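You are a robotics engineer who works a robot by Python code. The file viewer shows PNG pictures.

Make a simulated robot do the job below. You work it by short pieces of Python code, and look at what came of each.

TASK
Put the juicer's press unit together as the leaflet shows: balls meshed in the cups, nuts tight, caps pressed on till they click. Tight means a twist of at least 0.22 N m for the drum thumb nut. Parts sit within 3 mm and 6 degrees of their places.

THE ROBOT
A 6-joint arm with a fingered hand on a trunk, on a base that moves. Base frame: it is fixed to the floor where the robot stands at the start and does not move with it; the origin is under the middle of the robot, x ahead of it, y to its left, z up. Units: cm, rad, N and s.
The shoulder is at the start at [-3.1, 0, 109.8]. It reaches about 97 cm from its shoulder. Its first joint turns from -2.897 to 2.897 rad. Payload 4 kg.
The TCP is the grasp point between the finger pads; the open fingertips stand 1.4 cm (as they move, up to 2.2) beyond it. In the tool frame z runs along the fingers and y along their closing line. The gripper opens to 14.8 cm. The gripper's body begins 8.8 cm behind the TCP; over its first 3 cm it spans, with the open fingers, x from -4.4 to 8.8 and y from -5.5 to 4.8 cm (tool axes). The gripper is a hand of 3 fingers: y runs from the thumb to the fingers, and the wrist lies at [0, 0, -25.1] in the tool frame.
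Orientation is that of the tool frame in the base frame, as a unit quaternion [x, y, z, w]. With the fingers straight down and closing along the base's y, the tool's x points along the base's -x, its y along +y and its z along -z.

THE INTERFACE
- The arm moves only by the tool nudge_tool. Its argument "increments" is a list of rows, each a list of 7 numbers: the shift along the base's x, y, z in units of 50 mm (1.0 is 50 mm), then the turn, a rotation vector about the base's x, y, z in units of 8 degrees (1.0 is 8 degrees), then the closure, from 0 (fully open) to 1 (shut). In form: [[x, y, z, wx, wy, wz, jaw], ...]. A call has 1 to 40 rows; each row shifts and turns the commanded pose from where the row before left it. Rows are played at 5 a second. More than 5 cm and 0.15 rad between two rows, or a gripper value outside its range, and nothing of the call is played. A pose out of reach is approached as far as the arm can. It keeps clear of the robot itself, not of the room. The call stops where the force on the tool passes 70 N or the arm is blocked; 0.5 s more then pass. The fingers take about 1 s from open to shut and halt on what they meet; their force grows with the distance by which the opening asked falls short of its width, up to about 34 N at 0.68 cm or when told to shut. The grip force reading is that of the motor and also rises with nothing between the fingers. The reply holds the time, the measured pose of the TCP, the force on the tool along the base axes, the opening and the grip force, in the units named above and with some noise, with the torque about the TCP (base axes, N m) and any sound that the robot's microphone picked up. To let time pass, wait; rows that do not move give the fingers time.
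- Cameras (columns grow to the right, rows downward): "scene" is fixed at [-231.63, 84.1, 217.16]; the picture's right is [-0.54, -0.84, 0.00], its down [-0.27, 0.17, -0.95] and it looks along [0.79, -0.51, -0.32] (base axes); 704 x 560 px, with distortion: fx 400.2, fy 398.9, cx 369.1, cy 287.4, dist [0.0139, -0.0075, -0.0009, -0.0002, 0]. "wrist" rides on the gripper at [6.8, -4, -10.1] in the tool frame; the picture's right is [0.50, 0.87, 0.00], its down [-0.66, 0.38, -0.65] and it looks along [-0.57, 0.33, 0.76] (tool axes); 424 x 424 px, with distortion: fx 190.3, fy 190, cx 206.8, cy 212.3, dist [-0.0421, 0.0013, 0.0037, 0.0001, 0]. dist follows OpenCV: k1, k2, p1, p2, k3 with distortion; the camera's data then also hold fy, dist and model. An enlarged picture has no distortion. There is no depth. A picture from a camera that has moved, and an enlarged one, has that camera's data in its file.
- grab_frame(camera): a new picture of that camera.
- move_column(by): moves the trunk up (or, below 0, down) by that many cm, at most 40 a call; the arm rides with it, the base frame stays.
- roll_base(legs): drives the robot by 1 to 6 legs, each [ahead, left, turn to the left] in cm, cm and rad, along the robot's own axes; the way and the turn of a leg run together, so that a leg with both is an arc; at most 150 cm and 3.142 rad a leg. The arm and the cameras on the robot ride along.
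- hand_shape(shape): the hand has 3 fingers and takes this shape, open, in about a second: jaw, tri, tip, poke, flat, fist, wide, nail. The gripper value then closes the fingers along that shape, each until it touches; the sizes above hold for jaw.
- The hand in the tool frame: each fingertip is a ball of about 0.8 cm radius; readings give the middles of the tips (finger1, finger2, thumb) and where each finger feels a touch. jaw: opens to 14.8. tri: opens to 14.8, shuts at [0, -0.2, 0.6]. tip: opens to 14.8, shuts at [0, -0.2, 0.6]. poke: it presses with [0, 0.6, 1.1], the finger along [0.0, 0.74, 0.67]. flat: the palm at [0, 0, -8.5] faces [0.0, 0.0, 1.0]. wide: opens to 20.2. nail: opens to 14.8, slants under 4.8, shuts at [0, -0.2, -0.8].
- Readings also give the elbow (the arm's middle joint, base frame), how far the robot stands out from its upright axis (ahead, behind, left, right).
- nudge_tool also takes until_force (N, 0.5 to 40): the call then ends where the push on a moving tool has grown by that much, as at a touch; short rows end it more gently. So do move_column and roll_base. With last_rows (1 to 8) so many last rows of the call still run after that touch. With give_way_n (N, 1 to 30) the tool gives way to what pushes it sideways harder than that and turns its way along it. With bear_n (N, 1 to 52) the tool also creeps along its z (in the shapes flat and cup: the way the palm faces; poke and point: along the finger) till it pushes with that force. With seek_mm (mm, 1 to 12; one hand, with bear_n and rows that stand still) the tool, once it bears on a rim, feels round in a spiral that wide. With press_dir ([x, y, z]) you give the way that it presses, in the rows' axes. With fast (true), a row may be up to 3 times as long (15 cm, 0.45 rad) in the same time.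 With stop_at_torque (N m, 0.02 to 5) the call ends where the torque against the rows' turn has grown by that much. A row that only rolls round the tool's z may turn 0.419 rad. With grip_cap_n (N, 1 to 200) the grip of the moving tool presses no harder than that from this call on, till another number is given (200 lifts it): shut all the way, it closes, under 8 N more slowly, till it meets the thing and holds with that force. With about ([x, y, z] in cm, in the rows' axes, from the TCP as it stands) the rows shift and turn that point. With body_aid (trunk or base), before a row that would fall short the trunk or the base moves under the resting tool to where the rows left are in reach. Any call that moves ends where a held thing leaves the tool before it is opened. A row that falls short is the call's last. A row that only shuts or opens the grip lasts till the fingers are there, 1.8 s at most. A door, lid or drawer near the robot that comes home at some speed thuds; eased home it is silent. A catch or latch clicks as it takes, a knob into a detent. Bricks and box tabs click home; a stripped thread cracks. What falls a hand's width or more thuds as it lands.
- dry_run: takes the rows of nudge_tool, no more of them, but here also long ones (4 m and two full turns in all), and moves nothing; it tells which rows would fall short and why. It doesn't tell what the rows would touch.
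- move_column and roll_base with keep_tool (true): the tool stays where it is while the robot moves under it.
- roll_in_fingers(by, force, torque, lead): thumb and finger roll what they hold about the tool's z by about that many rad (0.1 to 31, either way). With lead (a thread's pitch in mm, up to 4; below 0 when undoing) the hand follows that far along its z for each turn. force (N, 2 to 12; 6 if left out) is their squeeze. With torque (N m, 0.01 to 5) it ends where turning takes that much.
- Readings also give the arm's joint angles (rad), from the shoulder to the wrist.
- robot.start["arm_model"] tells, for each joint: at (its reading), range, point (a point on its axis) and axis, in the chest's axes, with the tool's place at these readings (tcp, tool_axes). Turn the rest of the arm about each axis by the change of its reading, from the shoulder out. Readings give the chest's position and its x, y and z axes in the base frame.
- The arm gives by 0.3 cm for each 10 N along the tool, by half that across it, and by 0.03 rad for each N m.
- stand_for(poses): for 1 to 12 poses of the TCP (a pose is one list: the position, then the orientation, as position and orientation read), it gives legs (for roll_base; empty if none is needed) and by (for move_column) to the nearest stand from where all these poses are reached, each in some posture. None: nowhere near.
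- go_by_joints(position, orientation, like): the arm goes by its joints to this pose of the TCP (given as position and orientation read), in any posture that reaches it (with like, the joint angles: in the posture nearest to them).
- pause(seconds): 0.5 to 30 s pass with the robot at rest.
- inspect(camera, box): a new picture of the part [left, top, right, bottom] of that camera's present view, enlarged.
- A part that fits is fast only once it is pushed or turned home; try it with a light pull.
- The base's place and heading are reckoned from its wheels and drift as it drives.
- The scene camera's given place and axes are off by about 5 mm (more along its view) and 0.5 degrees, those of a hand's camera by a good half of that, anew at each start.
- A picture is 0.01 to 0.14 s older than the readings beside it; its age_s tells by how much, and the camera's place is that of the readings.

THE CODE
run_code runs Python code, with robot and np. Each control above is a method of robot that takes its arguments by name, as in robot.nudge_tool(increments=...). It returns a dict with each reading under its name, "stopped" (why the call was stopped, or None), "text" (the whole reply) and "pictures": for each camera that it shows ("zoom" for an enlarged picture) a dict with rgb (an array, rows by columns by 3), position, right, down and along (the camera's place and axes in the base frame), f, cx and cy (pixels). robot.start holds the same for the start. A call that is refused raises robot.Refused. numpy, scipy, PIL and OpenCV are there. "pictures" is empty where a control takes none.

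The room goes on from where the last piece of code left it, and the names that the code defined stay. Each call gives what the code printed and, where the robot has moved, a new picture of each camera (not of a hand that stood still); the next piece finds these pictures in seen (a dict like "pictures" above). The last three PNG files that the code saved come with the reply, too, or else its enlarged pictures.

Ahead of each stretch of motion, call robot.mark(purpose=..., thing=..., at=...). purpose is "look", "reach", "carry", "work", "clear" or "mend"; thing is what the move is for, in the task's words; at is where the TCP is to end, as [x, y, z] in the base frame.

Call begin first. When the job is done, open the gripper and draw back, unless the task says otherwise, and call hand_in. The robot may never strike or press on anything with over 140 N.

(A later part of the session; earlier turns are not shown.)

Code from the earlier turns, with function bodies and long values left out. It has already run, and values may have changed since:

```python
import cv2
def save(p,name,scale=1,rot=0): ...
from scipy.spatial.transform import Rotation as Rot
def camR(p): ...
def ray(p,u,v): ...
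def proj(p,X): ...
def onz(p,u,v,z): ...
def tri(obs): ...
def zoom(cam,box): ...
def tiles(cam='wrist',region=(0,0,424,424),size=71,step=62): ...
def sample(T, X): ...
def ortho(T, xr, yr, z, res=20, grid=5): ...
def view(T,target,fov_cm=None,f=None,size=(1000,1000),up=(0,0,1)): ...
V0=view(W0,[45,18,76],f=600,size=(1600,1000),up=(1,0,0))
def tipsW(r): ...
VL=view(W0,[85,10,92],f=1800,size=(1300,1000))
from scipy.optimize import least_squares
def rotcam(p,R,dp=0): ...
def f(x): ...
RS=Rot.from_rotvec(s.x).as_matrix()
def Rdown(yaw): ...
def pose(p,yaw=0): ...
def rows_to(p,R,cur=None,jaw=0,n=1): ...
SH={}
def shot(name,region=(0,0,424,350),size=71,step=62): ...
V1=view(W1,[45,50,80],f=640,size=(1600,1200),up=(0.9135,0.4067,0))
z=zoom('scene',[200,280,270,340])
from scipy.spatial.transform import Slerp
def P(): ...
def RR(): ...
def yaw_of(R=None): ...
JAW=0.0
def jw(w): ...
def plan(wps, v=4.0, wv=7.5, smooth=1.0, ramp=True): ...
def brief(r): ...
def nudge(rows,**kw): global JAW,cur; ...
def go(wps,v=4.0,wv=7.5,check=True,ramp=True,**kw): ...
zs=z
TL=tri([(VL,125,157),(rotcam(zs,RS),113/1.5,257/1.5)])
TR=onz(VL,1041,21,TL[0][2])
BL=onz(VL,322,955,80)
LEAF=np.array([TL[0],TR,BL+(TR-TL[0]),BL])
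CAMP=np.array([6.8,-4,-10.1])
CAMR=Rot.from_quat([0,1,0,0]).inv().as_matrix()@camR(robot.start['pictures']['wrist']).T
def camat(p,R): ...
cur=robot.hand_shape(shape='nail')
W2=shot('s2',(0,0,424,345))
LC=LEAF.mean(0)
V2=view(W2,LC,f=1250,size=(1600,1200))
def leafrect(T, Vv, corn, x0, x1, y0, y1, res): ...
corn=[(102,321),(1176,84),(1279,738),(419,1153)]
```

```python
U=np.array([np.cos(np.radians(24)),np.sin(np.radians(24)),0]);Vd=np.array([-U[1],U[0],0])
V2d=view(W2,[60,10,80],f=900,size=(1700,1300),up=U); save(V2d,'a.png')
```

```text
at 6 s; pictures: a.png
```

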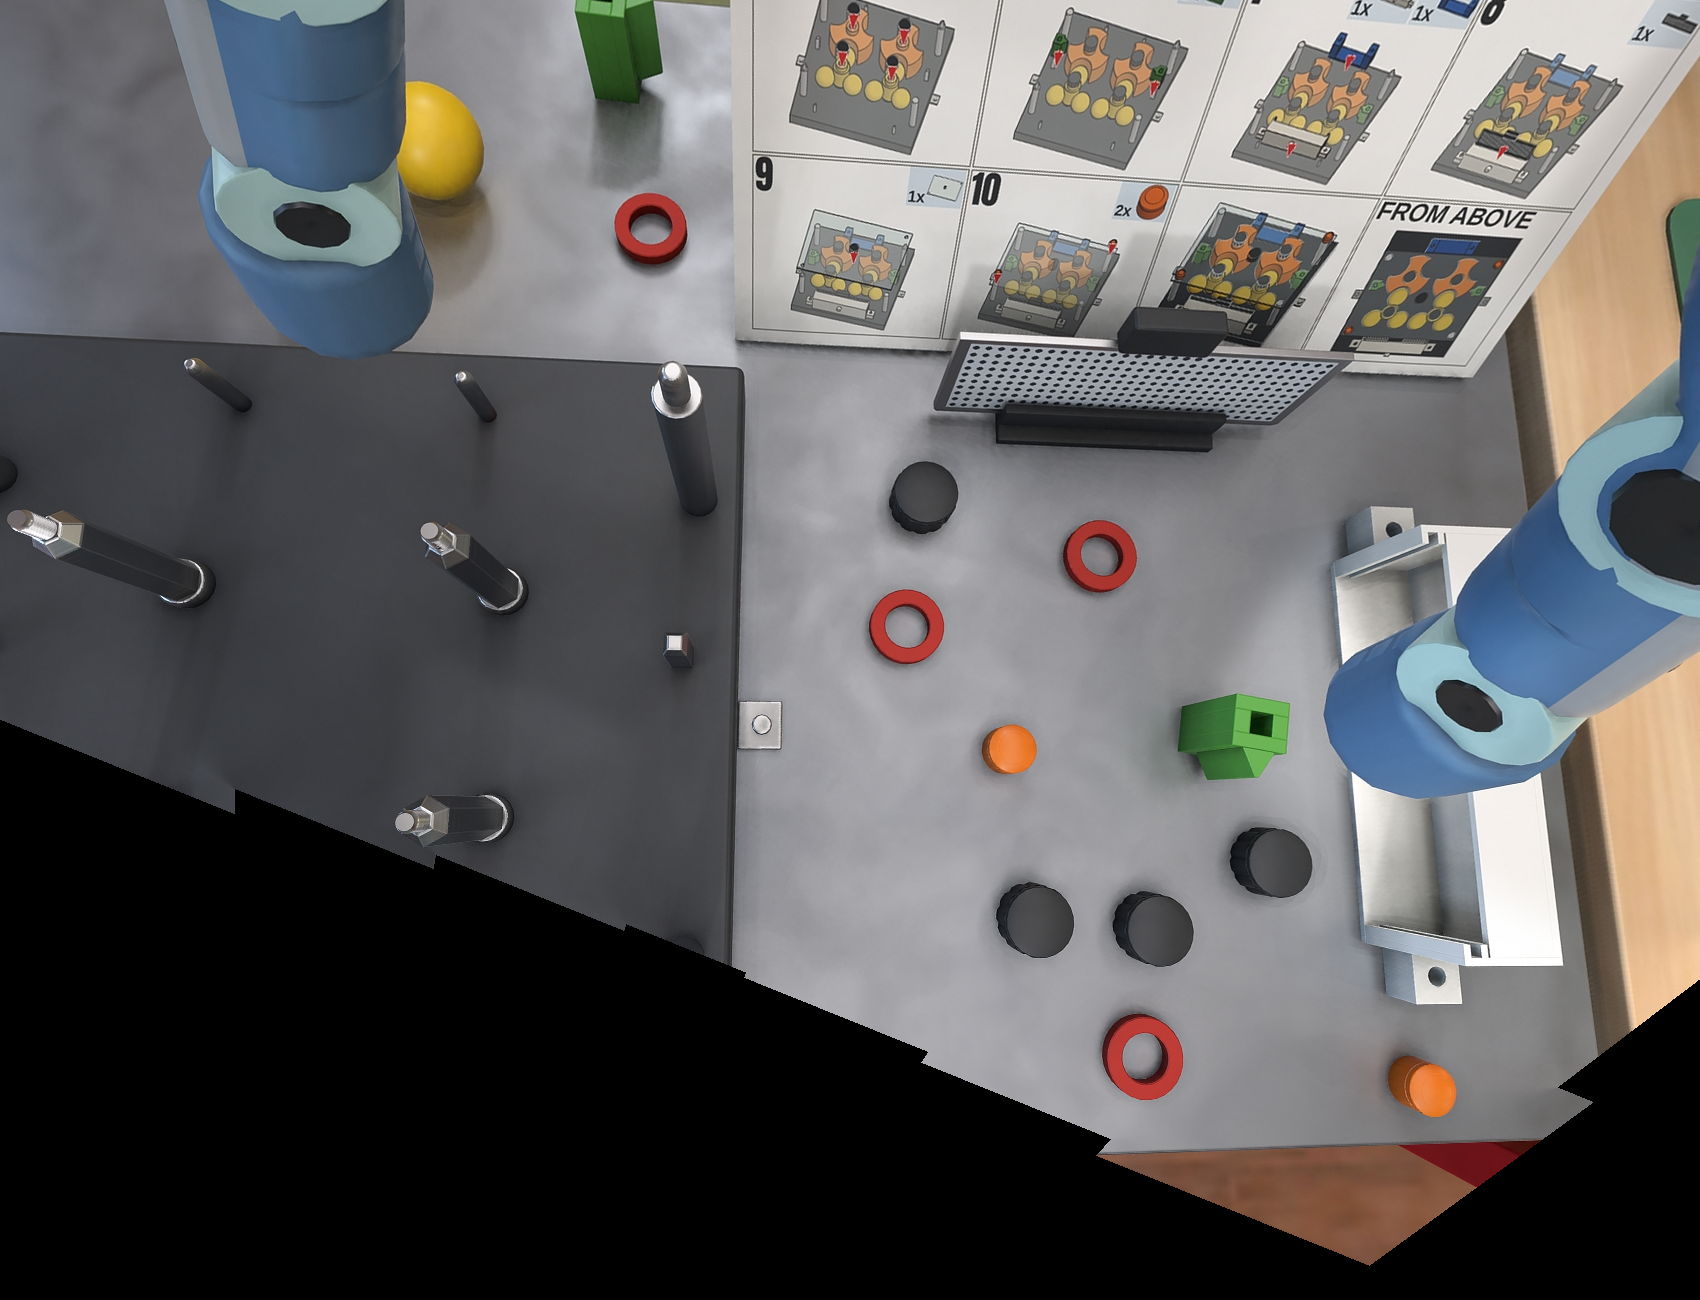

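```python
PT={}
o12={'shLF':((985,529),(20,520)),'shRF':((1236,517),(430,531)),'shRN':((1282,699),(404,822)),'pinFL':((981,452),(190,363)),'sqR':((1347,595),(675,642))}
for k,(a,b) in o12.items():
    X,e=tri([(V1,*a),(V2d,*b)]); PT[k]=X; print(k,X.round(2),np.round(e,2))
PT['shLN']=onz(V1,1002,705,PT['shRN'][2]); PT['pinFR']=onz(V2d,461,376,PT['pinFL'][2]); PT['sqL']=onz(V1,849,612,PT['sqR'][2])
PT['postRF']=onz(V2d,672,369,96.5); PT['postLN']=onz(V1,833,824,96.5); PT['postLF']=onz(V1,832,452,94.7); PT['postRN']=onz(V0,883,398,94.7)
PT['boltL']=onz(V1,806,678,80.5);PT['boltR']=onz(V2d,762,724,80.5); PT['pinNL']=onz(V1,920,901,86); PT['pinNR']=onz(V0,850,523,86)
for k in PT: print(k,PT[k].round(2))
MR=np.zeros(3);MT=np.zeros(3)   # mount correction, tool frame
DRIFT={}  # stand -> (dx,dy,dth) mapping that stand's reckoned frame into the present work frame
def nomtool(s):
    p=s['T'][0]; M=camR(p).T@CAMR.T; return np.array(p['position'])-M@CAMP,M
def corr(s,MR_=None,MT_=None,dr=None,dp=None):
    # returns R,t such that true cam = R*nominal axes, position t
    MR_=MR if MR_ is None else MR_; MT_=MT if MT_ is None else MT_
    p=s['T'][0]; M=camR(p).T@CAMR.T
    R=M@Rot.from_rotvec(MR_).as_matrix()@M.T; t=np.array(p['position'])+M@MT_
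    dp=s.get('dp') if dp is None else dp
    if dp is not None: R=Rot.from_rotvec(dp[3:]).as_matrix()@R; t=t+dp[:3]
    dr=DRIFT.get(s.get('stand',1)) if dr is None else dr
    if dr is not None:
        Z=Rot.from_euler('z',dr[2]).as_matrix(); c=np.array([46,30,0.]); R=Z@R; t=Z@(t-c)+c+np.array([dr[0],dr[1],0])
    return R,t
def TT(name):
    s=SH[name]; R,t=corr(s); return [dict(rotcam(p,R),position=t) for p in s['T']]
SH['s0']['stand']=0
OBS={}
def sheet(items,fov=2.4,px=260,cols=6,name='a.png',up=None,gain=1.0):
    global SHEET
    SHEET=[];ims=[]
    for sn,k in items:
        X=PT[k] if isinstance(k,str) else k
        v=view(TT(sn),X,fov_cm=fov,size=(px,px),up=U if up is None else up); im=v['rgb'].copy()
        if gain!=1: im=(255*(im/255.)**(1/gain)).astype(np.uint8)
        c=px//2
        for a,b in(((c-4,c),(c+4,c)),((c,c-4),(c,c+4))): cv2.line(im,a,b,(255,0,0),1)
        for t in range(10,px,20):
            L=8 if (t-c)%100==0 else 4
            cv2.line(im,(t,0),(t,L),(0,255,0),1);cv2.line(im,(0,t),(L,t),(0,255,0),1)
        cv2.putText(im,'%d %s %s'%(len(ims),sn,k if isinstance(k,str) else ''),(10,px-8),0,0.5,(0,255,255),1)
        ims.append(im);SHEET.append((sn,k,{q:v[q] for q in v if q!='rgb'},px,cols))
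    while len(ims)%cols: ims.append(np.zeros_like(ims[0]))
    save(np.vstack([np.hstack(ims[i:i+cols]) for i in range(0,len(ims),cols)]),name)
def addobs(sn,k,d,sig=1.0):
    R,t=corr(SH[sn]); OBS[(sn,k)]=(R.T@d,sig)
def pick(dct,sig=1.0):
    for i,(u,v) in dct.items():
        sn,k,V,px,cols=SHEET[i]; addobs(sn,k,ray(V,u-(i%cols)*px,v-(i//cols)*px),sig)
items=[('s1',k) for k in('shLF','shLN','shRF','shRN','pinFL','sqR','sqL','postLN','postLF','boltL','pinNL')]+[('s2',k) for k in('shLF','shRF','shRN','pinFL','pinFR','sqR','postRF','boltR')]
sheet(items,cols=5)
```

```text
shLF [49.52 38.31 92.49] [0.01 0.01]
shRF [55.09 25.82 92.32] [0.03 0.03]
shRN [45.64 21.67 92.38] [0.03 0.03]
pinFL [58.   40.68 86.95] [0.08 0.08]
sqR [55.78 17.01 86.65] [0.07 0.07]
shLF [49.52 38.31 92.49]
shRF [55.09 25.82 92.32]
shRN [45.64 21.67 92.38]
pinFL [58.   40.68 86.95]
sqR [55.78 17.01 86.65]
shLN [40.12 34.21 92.38]
pinFR [62.53 30.52 86.95]
sqL [43.59 44.8  86.65]
postRF [62.95 19.55 96.5 ]
postLN [31.1  39.78 96.5 ]
postLF [50.13 48.08 94.7 ]
postRN [43.64 11.5  94.7 ]
boltL [39.35 46.92 80.5 ]
boltR [54.68 12.45 80.5 ]
pinNL [28.98 34.33 86.  ]
pinNR [38.57 13.66 86.  ]
at 6 s; pictures: a.png
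```

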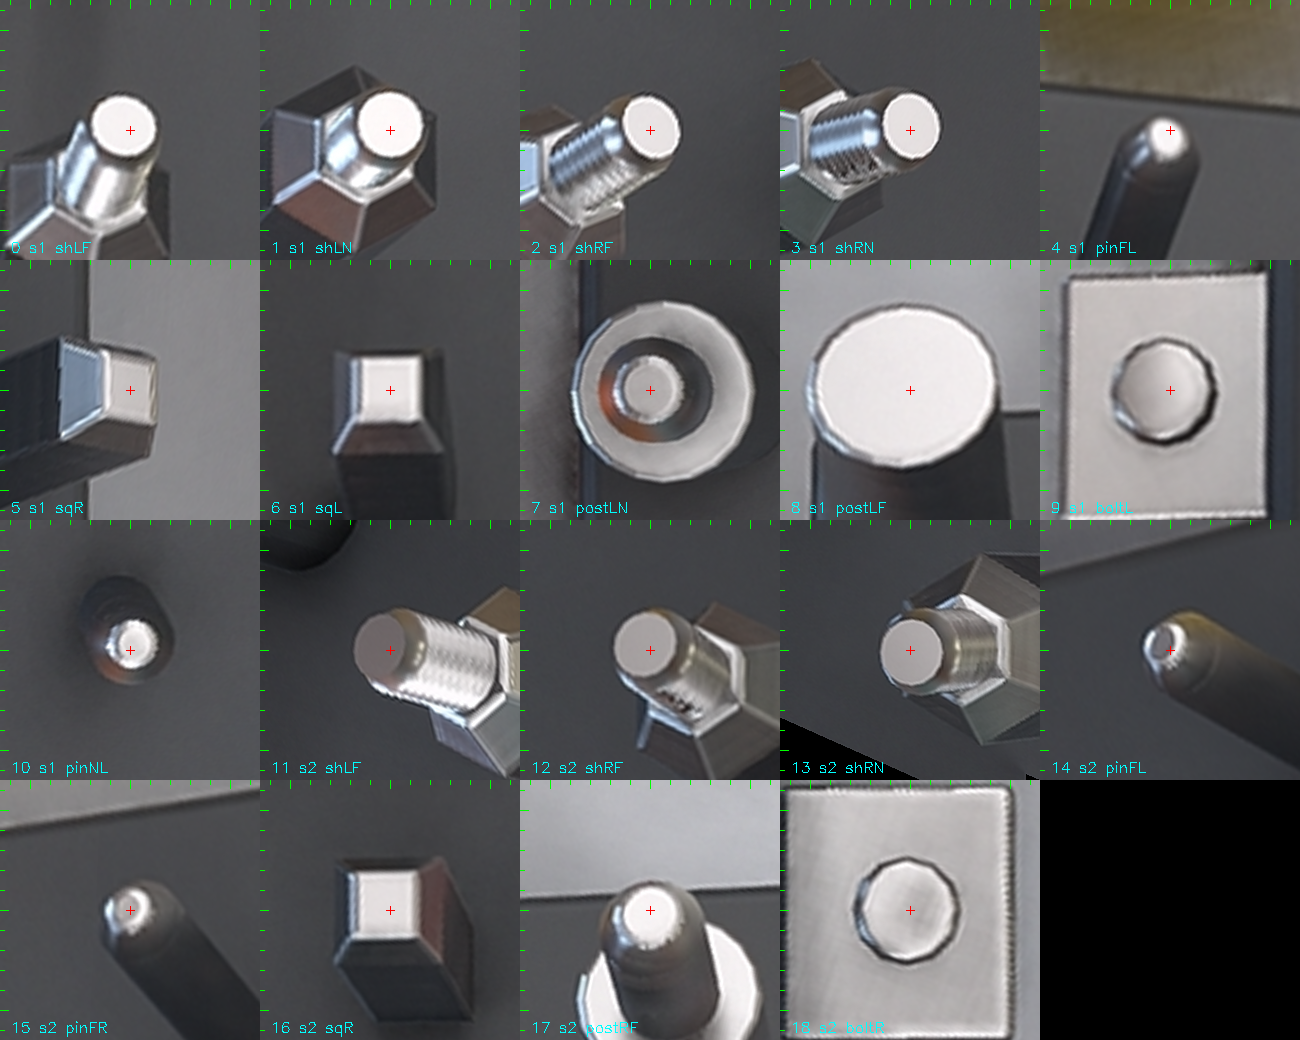

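```python
pick({0:(123.5,126),1:(390,122),2:(650.5,127),3:(911,126.5),4:(1166,137),5:(130,388),6:(389,388),7:(647.5,389.5),8:(905,385),9:(1160,389),10:(133,644),11:(380,648),12:(645,644.5),13:(911.5,651),14:(1163,642),15:(128,909),16:(386,904),17:(650,913),18:(911,909)})
sheet([('s0',k) for k in('shLF','shLN','shRF','shRN','pinFL','pinFR','sqR','sqL','postLN','postLF','postRF','postRN','boltR','pinNL','pinNR')],cols=5,fov=2.8)
```

```text
at 6 s; pictures: a.png
```

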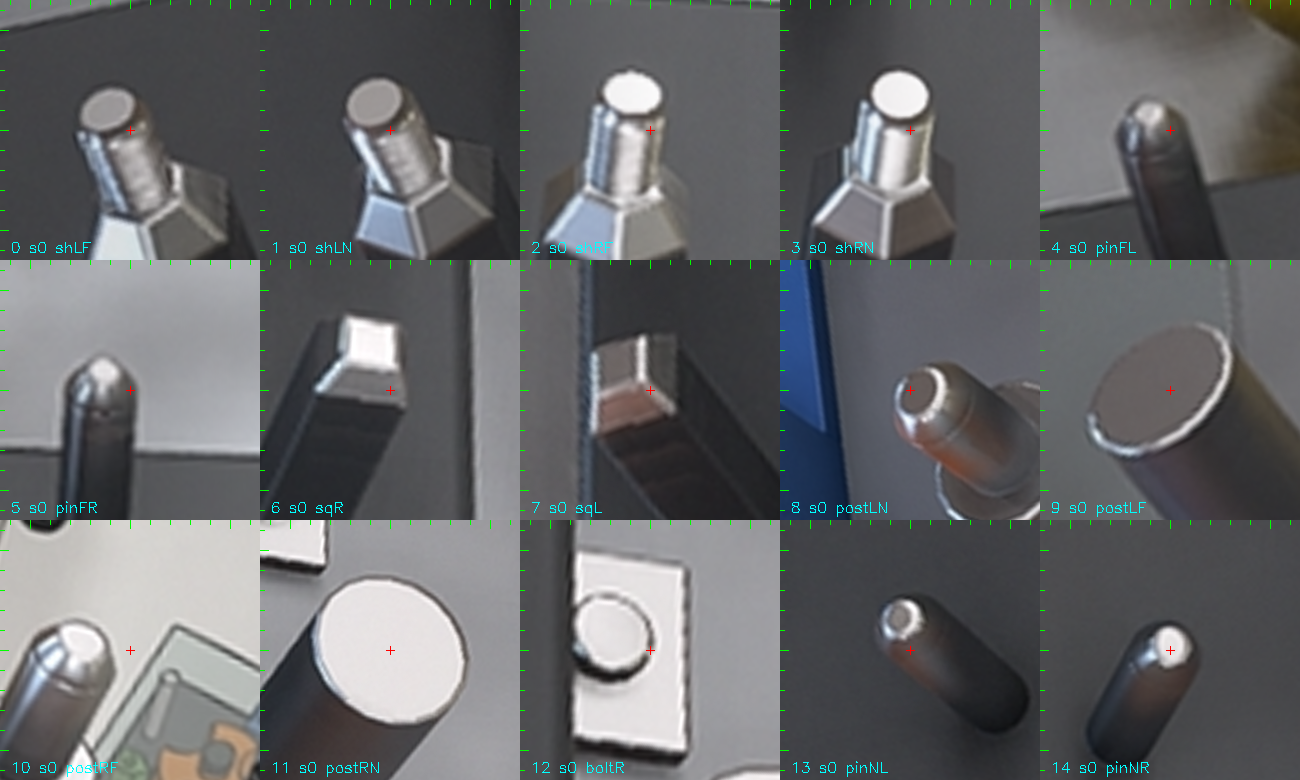

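```python
pick({0:(108,107),1:(375,101),2:(632,93),3:(901,95),4:(1150,110),5:(103,371),6:(368,342),7:(618,366),8:(922,388),9:(1159,387),10:(76,642),11:(390,651),12:(613,633),13:(900,617),14:(1170,646)})
# symmetric plate model: name -> (u idx, v idx, sign v, z idx)
PAR=dict(x0=47.6,y0=30.0,th=np.radians(23.8),us=5.15,vs=6.85,zs=92.4,upF=13.7,vpF=5.55,zpF=87,usq=2.3,vsq=15.1,zsq=86.7,uoF=9.6,uoN=-11.1,vo=15.5,zo=94.6,zop=96.5,ub=-0.7,vb=18.8,zb=80.5,upN=-15.2,vpN=11.4,zpN=86)
def layout(p):
    L={'shLF':(p['us'],p['vs'],p['zs']),'shRF':(p['us'],-p['vs'],p['zs']),'shLN':(-p['us'],p['vs'],p['zs']),'shRN':(-p['us'],-p['vs'],p['zs']),
    'pinFL':(p['upF'],p['vpF'],p['zpF']),'pinFR':(p['upF'],-p['vpF'],p['zpF']),'sqL':(p['usq'],p['vsq'],p['zsq']),'sqR':(p['usq'],-p['vsq'],p['zsq']),
    'postLF':(p['uoF'],p['vo'],p['zo']),'postRF':(p['uoF'],-p['vo'],p['zop']),'postLN':(p['uoN'],p['vo'],p['zop']),'postRN':(p['uoN'],-p['vo'],p['zo']),
    'boltL':(p['ub'],p['vb'],p['zb']),'boltR':(p['ub'],-p['vb'],p['zb']),'pinNL':(p['upN'],p['vpN'],p['zpN']),'pinNR':(p['upN'],-p['vpN'],p['zpN'])}
    c,s=np.cos(p['th']),np.sin(p['th'])
    return {k:np.array([p['x0']+c*u-s*v,p['y0']+s*u+c*v,z]) for k,(u,v,z) in L.items()}
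STAND=1; FREE=[]; EXTRA=[]
def BA(verbose=True):
    global MR,MT,PAR,U,Vd
    keys=list(PAR); shots=sorted({s for s,k in OBS}); stands=sorted({SH[s].get('stand',1) for s in shots}-{STAND})
    free=sorted({k for s,k in OBS}-set(layout(PAR)))
    x0=np.concatenate([MR,MT,[PAR[k] for k in keys]]+[DRIFT.get(s,np.zeros(3)) for s in stands]+[SH[s].get('dp',np.zeros(6)) for s in shots]+[PT[k] for k in free])
    def unpack(x):
        i=6; p=dict(zip(keys,x[i:i+len(keys)])); i+=len(keys)
        dr={s:x[i+3*j:i+3*j+3] for j,s in enumerate(stands)}; i+=3*len(stands); dr[STAND]=np.zeros(3)
        dp={s:x[i+6*j:i+6*j+6] for j,s in enumerate(shots)}; i+=6*len(shots)
        L=layout(p); L.update({k:x[i+3*j:i+3*j+3] for j,k in enumerate(free)})
        return x[:3],x[3:6],p,dr,dp,L
    def f(x,raw=False):
        mr,mt,p,dr,dp,L=unpack(x); e=[];rw={}
        C={s:corr(SH[s],mr,mt,dr[SH[s].get('stand',1)],dp[s]) for s in shots}
        for (s,k),(d,sg) in OBS.items():
            R,t=C[s]; v=L[k]-t; D=np.linalg.norm(v); c=np.cross(R@d,v); rw[(s,k)]=np.linalg.norm(c)
            e+=list(c/(sg*(0.008+0.0004*D)))
        if raw: return rw
        e+=list(mr/0.006)+list(mt/0.3)
        for s in stands: e+=list(dr[s]/np.array([2,2,0.03]))
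        for s in shots: e+=list(dp[s][:3]/0.04)+list(dp[s][3:]/0.0015)
        for fn in EXTRA: e+=list(fn(mr,mt,p,L))
        e+=[(p['zb']-80.5)/2]
        return np.array(e)
    s=least_squares(f,x0,x_scale='jac'); MR,MT,PAR,dr,dp,L=unpack(s.x)
    DRIFT.update(dr); PT.update(L)
    for k in dp: SH[k]['dp']=dp[k]
    U=np.array([np.cos(PAR['th']),np.sin(PAR['th']),0]);Vd=np.array([-U[1],U[0],0])
    sd=np.sqrt(np.diag(np.linalg.pinv(s.jac.T@s.jac)))
    rw=f(s.x,True)
    print('MR deg',np.degrees(MR).round(2),np.degrees(sd[:3]).round(2),'MT',MT.round(3),sd[3:6].round(3),'rms',np.sqrt(np.mean(np.square(list(rw.values())))).round(3),'worst',sorted([(round(v,3),k) for k,v in rw.items()])[-3:])
    print('x0,y0,th',round(PAR['x0'],3),round(PAR['y0'],3),round(np.degrees(PAR['th']),2),sd[6:9].round(3))
    if verbose:
        print({k:round(float(v),2) for k,v in PAR.items()}); print({k:v.round(3) for k,v in dr.items()})
        for k in dp: print(k,dp[k][:3].round(3),np.degrees(dp[k][3:]).round(2))
BA()
```

```text
MR deg [ 0.22 -0.22  0.18] [0.07 0.1  0.28] MT [ 0.204  0.097 -0.009] [0.253 0.234 0.297] rms 0.021 worst [(np.float64(0.045), ('s0', 'postRF')), (np.float64(0.053), ('s0', 'postLF')), (np.float64(0.059), ('s0', 'pinFL'))]
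x0,y0,th 47.594 29.972 23.64 [0.3   0.266 0.005]
{'x0': 47.59, 'y0': 29.97, 'th': 0.41, 'us': 5.15, 'vs': 6.86, 'zs': 92.51, 'upF': 13.86, 'vpF': 5.55, 'zpF': 86.93, 'usq': 2.23, 'vsq': 15.14, 'zsq': 86.92, 'uoF': 10.02, 'uoN': -11.22, 'vo': 15.64, 'zo': 94.18, 'zop': 96.0, 'ub': -0.58, 'vb': 18.92, 'zb': 80.03, 'upN': -15.25, 'vpN': 11.41, 'zpN': 86.11}
{0: array([-0.24 , -0.184, -0.007]), 1: array([0., 0., 0.])}
s0 [-0.    -0.    -0.003] [-0.05  0.02 -0.  ]
s1 [-0.002 -0.004  0.022] [ 0.07 -0.04  0.07]
s2 [ 0.002  0.004 -0.018] [ 0.    0.03 -0.08]
at 6 s; pictures: none, as the robot has not moved
```

```python
def plane(T,c,half,res,up=None):
    up=U if up is None else np.array(up,float); lf=np.array([-up[1],up[0],0])
    hx,hy=(half,half) if np.isscalar(half) else half
    a=(np.arange(int(2*hx*res))-hx*res)/res; b=(np.arange(int(2*hy*res))-hy*res)/res
    X=np.array(c,float)-b[:,None,None]*up-a[None,:,None]*lf
    return sample(T,X),(lambda u,v:np.array(c,float)-(v/res-hy)*up-(u/res-hx)*lf)
def circ(xy):
    A=np.c_[2*xy,np.ones(len(xy))]; s=np.linalg.lstsq(A,(xy**2).sum(1),rcond=None)[0]; return s[:2],np.sqrt(s[2]+s[0]**2+s[1]**2)
def red(im):
    im=im.astype(float); return (im[...,0]>1.7*im[...,1])&(im[...,0]>1.7*im[...,2])&(im[...,0]>50)
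def circsheet(items,half=3,res=50,cols=4,name='a.png',gain=1.0):
    ims=[]
    for sn,c,rs in items:
        im,_=plane(TT(sn),c,half,res); im=(255*(im/255.)**(1/gain)).astype(np.uint8)
        m=int(half*res)
        for r in rs:
            for a in range(0,360,10): cv2.circle(im,(int(round(m+r*res*np.cos(np.radians(a)))),int(round(m+r*res*np.sin(np.radians(a))))),1,(0,255,0),-1)
        cv2.drawMarker(im,(m,m),(0,255,0),cv2.MARKER_CROSS,9,1); cv2.putText(im,sn,(5,15),0,.5,(0,255,255),1); ims.append(im)
    while len(ims)%cols: ims.append(np.zeros_like(ims[0]))
    save(np.vstack([np.hstack(ims[i:i+cols]) for i in range(0,len(ims),cols)]),name)
def recor(V,sn):
    R,t=corr(SH[sn]); return dict(rotcam(V,R),position=t)
V2c=recor(V2d,'s2')
WS={k:onz(V2c,*uv,80.4) for k,uv in dict(A=(650,226),B=(907,626),C=(1101,554),D=(1145,1058)).items()}
print(WS)
circsheet([(s,WS[k],(1.1,1.85)) for s in('s2','s0') for k in 'ABCD'])
```

```text
{'A': array([76.49888358, 29.05883239, 80.4       ]), 'B': array([62.20032901,  7.75932762, 80.4       ]), 'C': array([70.15861185, -0.15195941, 80.4       ]), 'D': array([ 47.50096902, -11.16944365,  80.4       ])}
at 6 s; pictures: a.png
```

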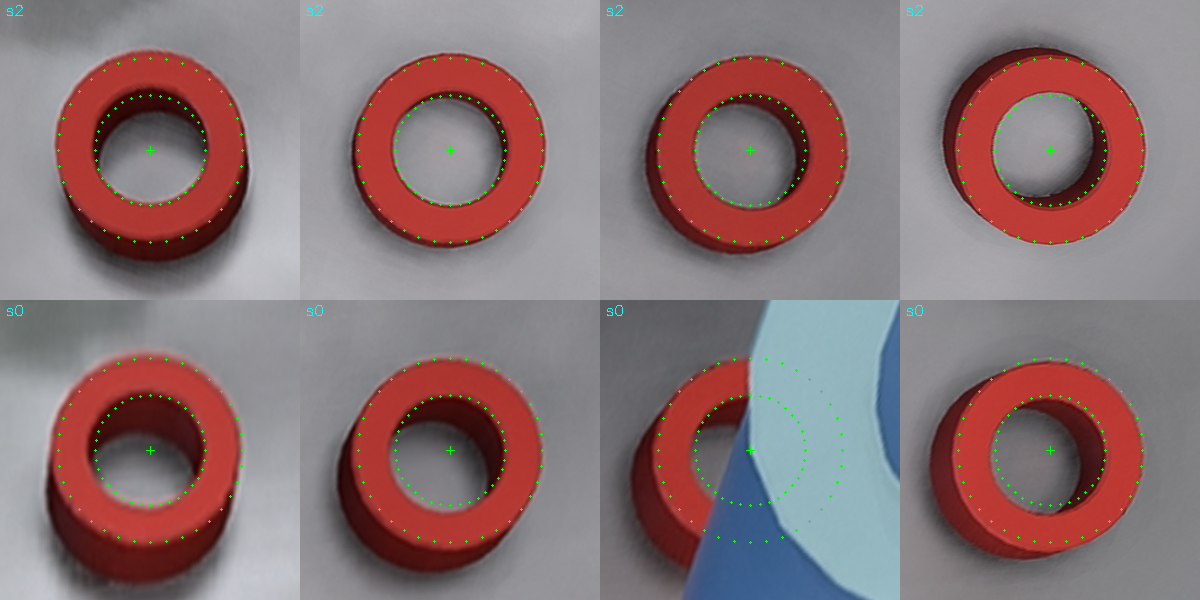

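```python
robot.mark(purpose='reach',thing='washer',at=[62.2,7.8,80.5])
go([((61.5,8.2,100),Rdown(-28),jw(5.5)),((62.2,7.8,87),Rdown(-28),jw(4.7))])
print(cur['fingertips'])
W3=shot('s3',(0,0,424,280))
save(view(TT('s3'),[62.2,7.8,82],f=700,size=(1500,1100),up=U),'a.png')
save(zoom('scene',[200,300,270,360]),'b.png',1.3)
```

```text
t 8.1 p [62.03, 8.03, 86.97] yaw -28.2 tilt [-0.    -0.002] F [0.1, -0.6, -0.3] T [0.01, 0.02, 0.03] w 4.88 g 0.0  
    joints allow a turn about the tool's z of: [4.189, -1.571]
[[2.6, 1.48, -0.94], [-2.59, 1.44, -0.87], [0.06, -3.22, -0.52]]
at 8 s; pictures: scene, wrist, a.png, b.png
```

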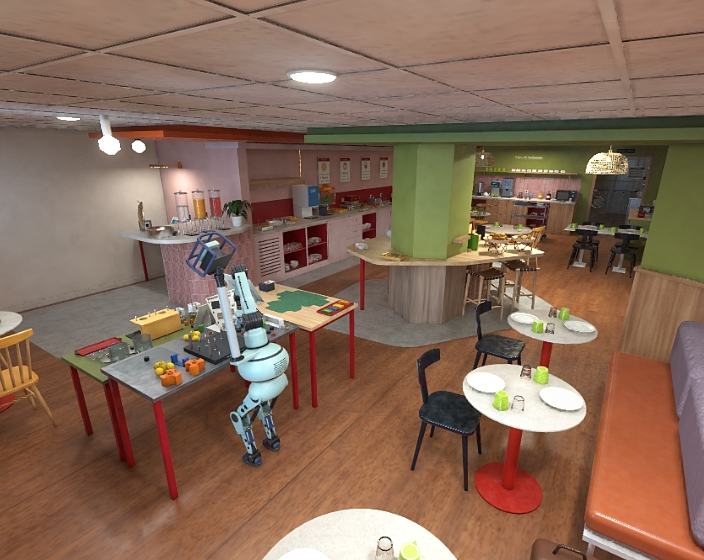

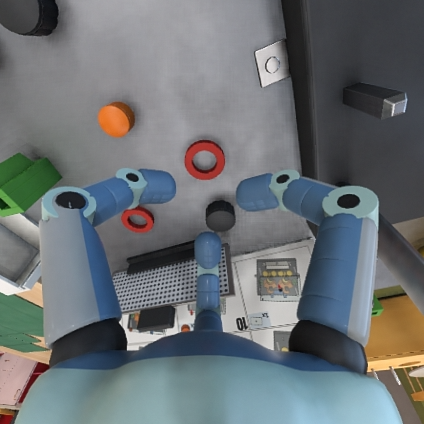

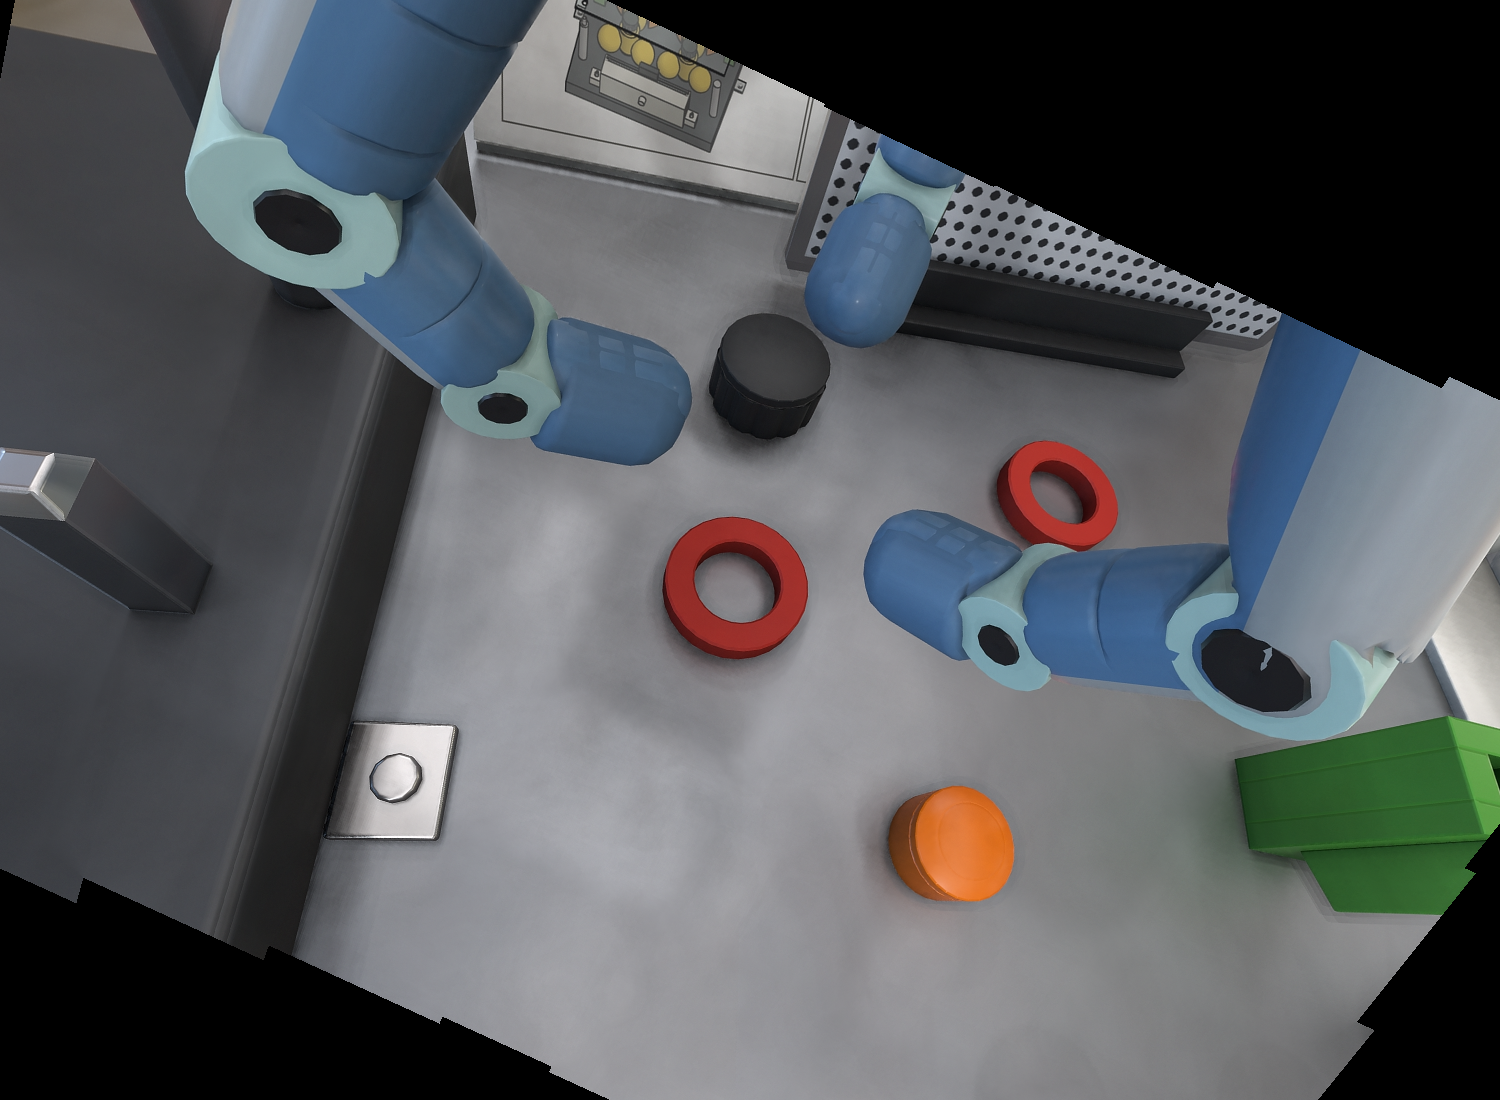

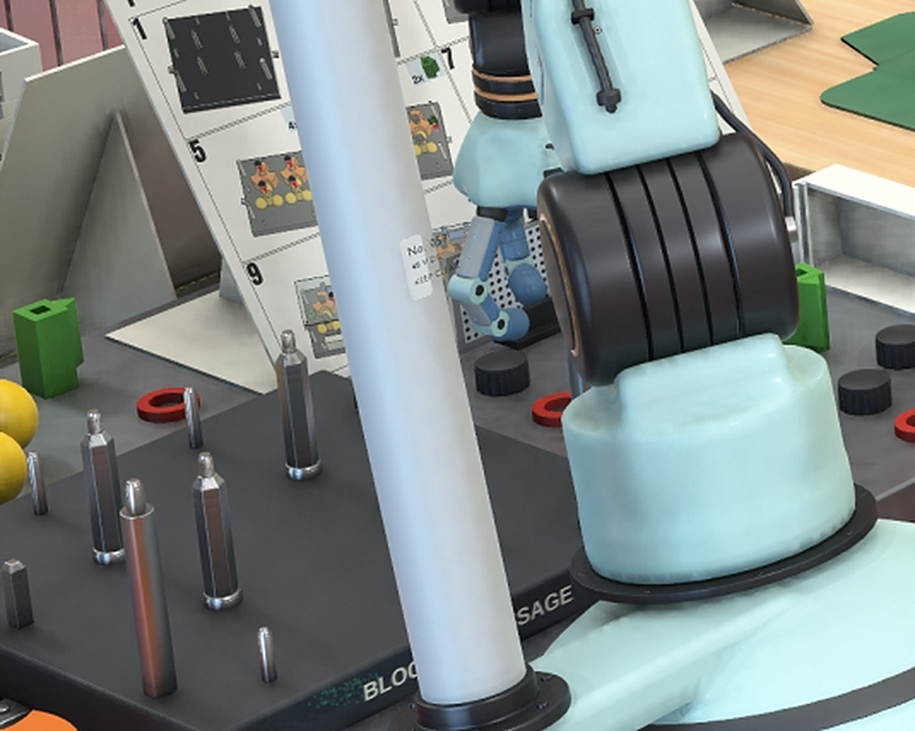

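```python
w=seen['wrist']; wt=camat((0,0,0),Rot.identity()); wt['position']=wt['position']+MT
def onplane(p,u,v,n,d0):
    d=ray(p,u,v);o=np.array(p['position']); return o+d*(d0-o@n)/(d@n)
e1=np.array([np.cos(np.pi/6),np.sin(np.pi/6),0]); n1=np.array([e1[1],-e1[0],0]); e3=np.array([0,-1,0.]); n3=np.array([1,0,0.])
for nm,uv,e,n in [('f1 mid',(347,201),e1,n1),('f1 dist',(282,178),e1,n1),('th mid',(70,201),e3,n3),('th dist',(133,178),e3,n3),('open f1 mid',(353,201),e1,n1),('open f1 dist',(340,152),e1,n1),('open th mid',(65,201),e3,n3),('open th dist',(75,152),e3,n3),('f1 base',(330,335),e1,n1),('th base',(90,335),e3,n3),('f1 mid outer',(379,205),e1,n1),('f1 mid low',(350,186),e1,n1),('f1 dist low',(286,170),e1,n1)]:
    X=onplane(wt,*uv,n,1.0); print(nm,'r %.2f z %.2f'%(X@e,X[2]))
for nm,uv,e,n in [('f1 tip end',(236,196),e1,n1),('f1 tip top',(256,175),e1,n1),('f1 tip bot',(256,211),e1,n1),('th tip end',(176,186),e3,n3),('th top',(156,169),e3,n3),('th bot',(156,204),e3,n3)]:
    X=onplane(wt,*uv,n,0.0); print(nm,'r %.2f z %.2f'%(X@e,X[2]))
V3=view(TT('s3'),[62.2,7.8,82],f=700,size=(1500,1100),up=U)
for k,a,b in [('nut1',(927,491),(774,358)),('cap1',(1011,751),(967,843)),('wB',(907,626),(737,580)),('wC',(1101,554),(1063,488)),('boltR',(762,724),(398,777))]:
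    X,e=tri([(V2c,*a),(V3,*b)]); print(k,X.round(2),np.round(e,2))
sheet([('s3','boltR'),('s3','sqR')],cols=2,name='b.png')
circsheet([('s3',WS[k],(1.15,1.9)) for k in 'BC']+[('s2',WS[k],(1.15,1.9)) for k in 'BC'])
```

```text
f1 mid r 6.40 z -4.90
f1 dist r 4.91 z -2.13
th mid r 6.15 z -4.76
th dist r 4.66 z -1.93
open f1 mid r 6.54 z -5.00
open f1 dist r 7.59 z -2.06
open th mid r 6.28 z -4.84
open th dist r 7.42 z -1.88
f1 base r 4.12 z -8.69
th base r 3.77 z -8.64
f1 mid outer r 7.05 z -5.52
f1 mid low r 6.83 z -4.27
f1 dist low r 5.26 z -1.64
f1 tip end r 2.21 z -0.58
f1 tip top r 3.78 z 0.65
f1 tip bot r 3.11 z -2.53
th tip end r 2.23 z 0.54
th top r 3.82 z 1.41
th bot r 3.09 z -1.93
nut1 [69.02  9.7  81.07] [0.04 0.04]
cap1 [58.22  0.73 81.86] [0.05 0.05]
wB [62.3   7.74 80.  ] [0.01 0.01]
wC [70.08 -0.15 80.54] [0.04 0.04]
boltR [54.54 12.38 80.13] [0.1 0.1]
at 8 s; pictures: b.png, a.png
```

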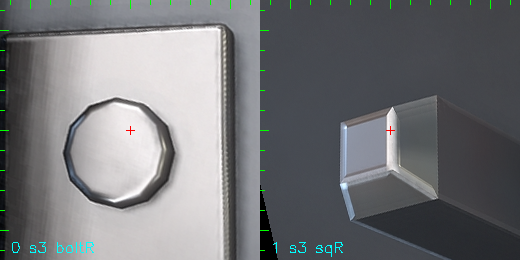

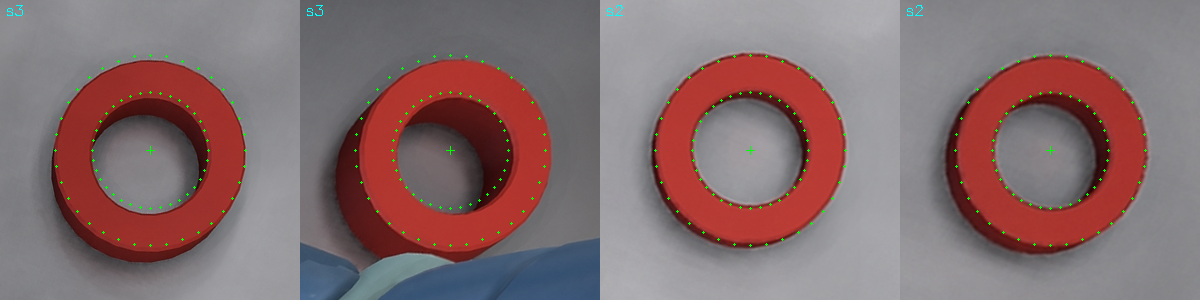

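```python
pick({0:(115,153),1:(365,146)})
def addpt(sn,k,X,sig=1.0):
    R,t=corr(SH[sn]); d=np.array(X)-t; addobs(sn,k,d/np.linalg.norm(d),sig)
def off(c,du,dv,res=50): return np.array(c)-dv/res*U-du/res*Vd
for k in 'ABCD': PT['w'+k]=WS[k].copy()
addpt('s3','wB',off(WS['B'],0.5,5)); addpt('s3','wC',off(WS['C'],5.5,5.5)); addpt('s2','wB',off(WS['B'],0,-1)); addpt('s2','wC',off(WS['C'],1.5,0.5))
addpt('s2','wA',off(WS['A'],-1,-5));addpt('s2','wD',off(WS['D'],0,-1))
addpt('s0','wA',off(WS['A'],-4,-3));addpt('s0','wB',off(WS['B'],-2,3));addpt('s0','wD',off(WS['D'],-1,6))
EXTRA.append(lambda mr,mt,p,L:[(L['w'+k][2]-L['wB'][2])/0.01 for k in 'ACD'])
BA(); print({k:PT['w'+k].round(2) for k in 'ABCD'})
V2c=recor(V2d,'s2')
for z in (81.3,81.6,81.9): print(z,[onz(V2c,*uv,z).round(2) for uv in [(927,491),(1041,923),(1160,932),(1279,863)]])
circsheet([(s,onz(V2c,927,491,z),(1.6,)) for z in(81.3,81.7) for s in('s2','s3','s0')]+[(s,onz(V2c,1011,751,z),(1.25,)) for z in(81.7,) for s in('s2','s3','s0')],cols=3)
```

```text
MR deg [ 0.28 -0.09  0.32] [0.07 0.08 0.27] MT [ 0.392 -0.093 -0.005] [0.148 0.165 0.297] rms 0.021 worst [(np.float64(0.045), ('s0', 'postLF')), (np.float64(0.058), ('s0', 'postRF')), (np.float64(0.061), ('s0', 'pinFL'))]
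x0,y0,th 47.257 29.685 23.5 [0.165 0.177 0.005]
{'x0': 47.26, 'y0': 29.69, 'th': 0.41, 'us': 5.09, 'vs': 6.79, 'zs': 92.81, 'upF': 13.7, 'vpF': 5.49, 'zpF': 87.27, 'usq': 2.19, 'vsq': 14.99, 'zsq': 87.29, 'uoF': 9.92, 'uoN': -11.09, 'vo': 15.49, 'zo': 94.44, 'zop': 96.26, 'ub': -0.62, 'vb': 18.73, 'zb': 80.49, 'upN': -15.11, 'vpN': 11.3, 'zpN': 86.5}
{0: array([-0.106, -0.049, -0.007]), 1: array([0., 0., 0.])}
s0 [-0.    -0.     0.006] [-0.02 -0.01 -0.  ]
s1 [ 0.002 -0.008  0.009] [ 0.07 -0.01  0.06]
s2 [-0.032 -0.008 -0.01 ] [-0.04  0.09 -0.05]
s3 [ 0.031  0.016 -0.005] [ 0.01 -0.03 -0.02]
{'A': array([75.98, 28.82, 80.65]), 'B': array([61.71,  7.64, 80.65]), 'C': array([69.55, -0.26, 80.65]), 'D': array([ 47.04, -11.18,  80.65])}
81.3 [array([68.47,  9.51, 81.3 ]), array([50.85, -3.93, 81.3 ]), array([52.77, -9.54, 81.3 ]), array([ 58.28, -14.07,  81.3 ])]
81.6 [array([68.35,  9.52, 81.6 ]), array([50.85, -3.83, 81.6 ]), array([52.76, -9.4 , 81.6 ]), array([ 58.23, -13.9 ,  81.6 ])]
81.9 [array([68.23,  9.53, 81.9 ]), array([50.85, -3.73, 81.9 ]), array([52.74, -9.26, 81.9 ]), array([ 58.18, -13.73,  81.9 ])]
at 8 s; pictures: a.png
```

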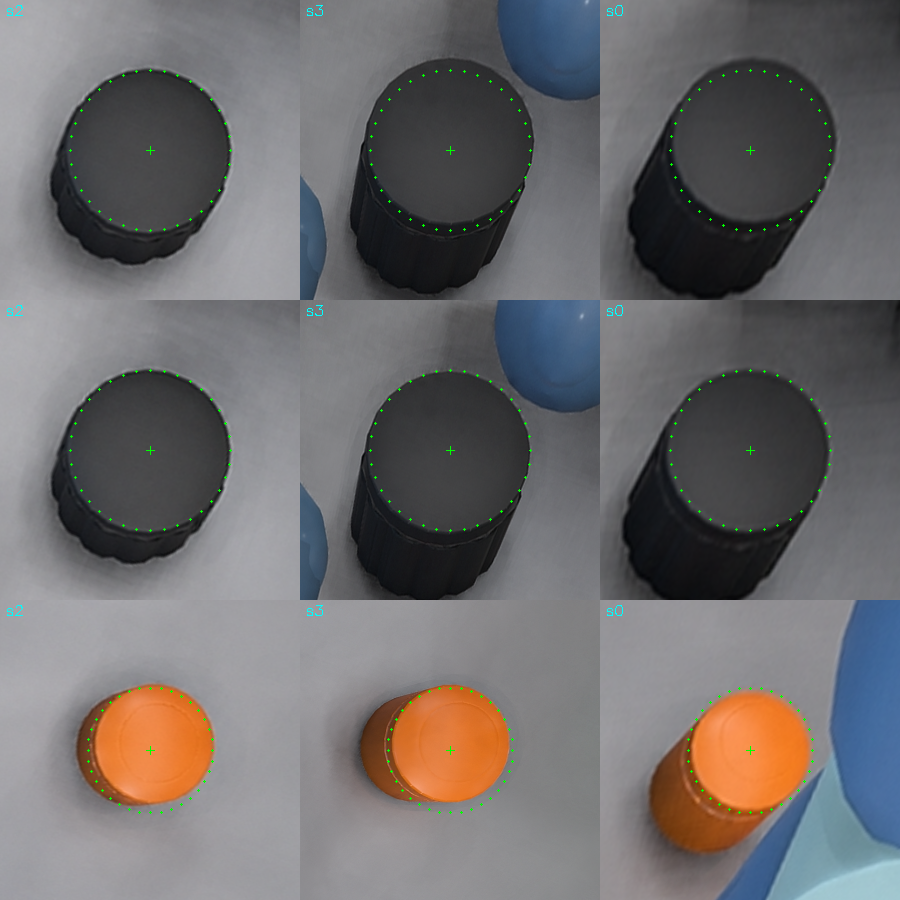

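```python
SH['s0']['r']=robot.start
def tool_of(sn):
    s=SH[sn]; p,M=nomtool(s); dp=s.get('dp',np.zeros(6)); 
    M=Rot.from_rotvec(dp[3:]).as_matrix()@M; p=np.array(s['T'][0]['position'])+dp[:3]-M@CAMP
    dr=DRIFT.get(s.get('stand',1))
    if dr is not None:
        Z=Rot.from_euler('z',dr[2]).as_matrix(); c=np.array([46,30,0.]); M=Z@M; p=Z@(p-c)+c+np.array([dr[0],dr[1],0])
    return p,M
ims=[];TV=[]
for sn in('s3','s2'):
    p,M=tool_of(sn); print(p,SH[sn]['pos'])
    for t in SH[sn]['r']['fingertips']:
        X=p+M@np.array(t); v=view(TT(sn),X,fov_cm=4,size=(400,400),up=-M[:,2]); im=v['rgb'].copy()
        for r in(80,100): cv2.circle(im,(200,200),r,(255,0,0),1)
        cv2.drawMarker(im,(200,200),(255,0,0),cv2.MARKER_CROSS,9,1); ims.append(im);TV.append((sn,t,v))
save(np.vstack([np.hstack(ims[:3]),np.hstack(ims[3:])]),'a.png')
```

```text
[62.01580821  7.95798049 86.83594001] [62.03  8.03 86.97]
[ 58.93214485  10.97780545 114.93520775] [ 59.14  10.88 115.06]
at 8 s; pictures: a.png
```

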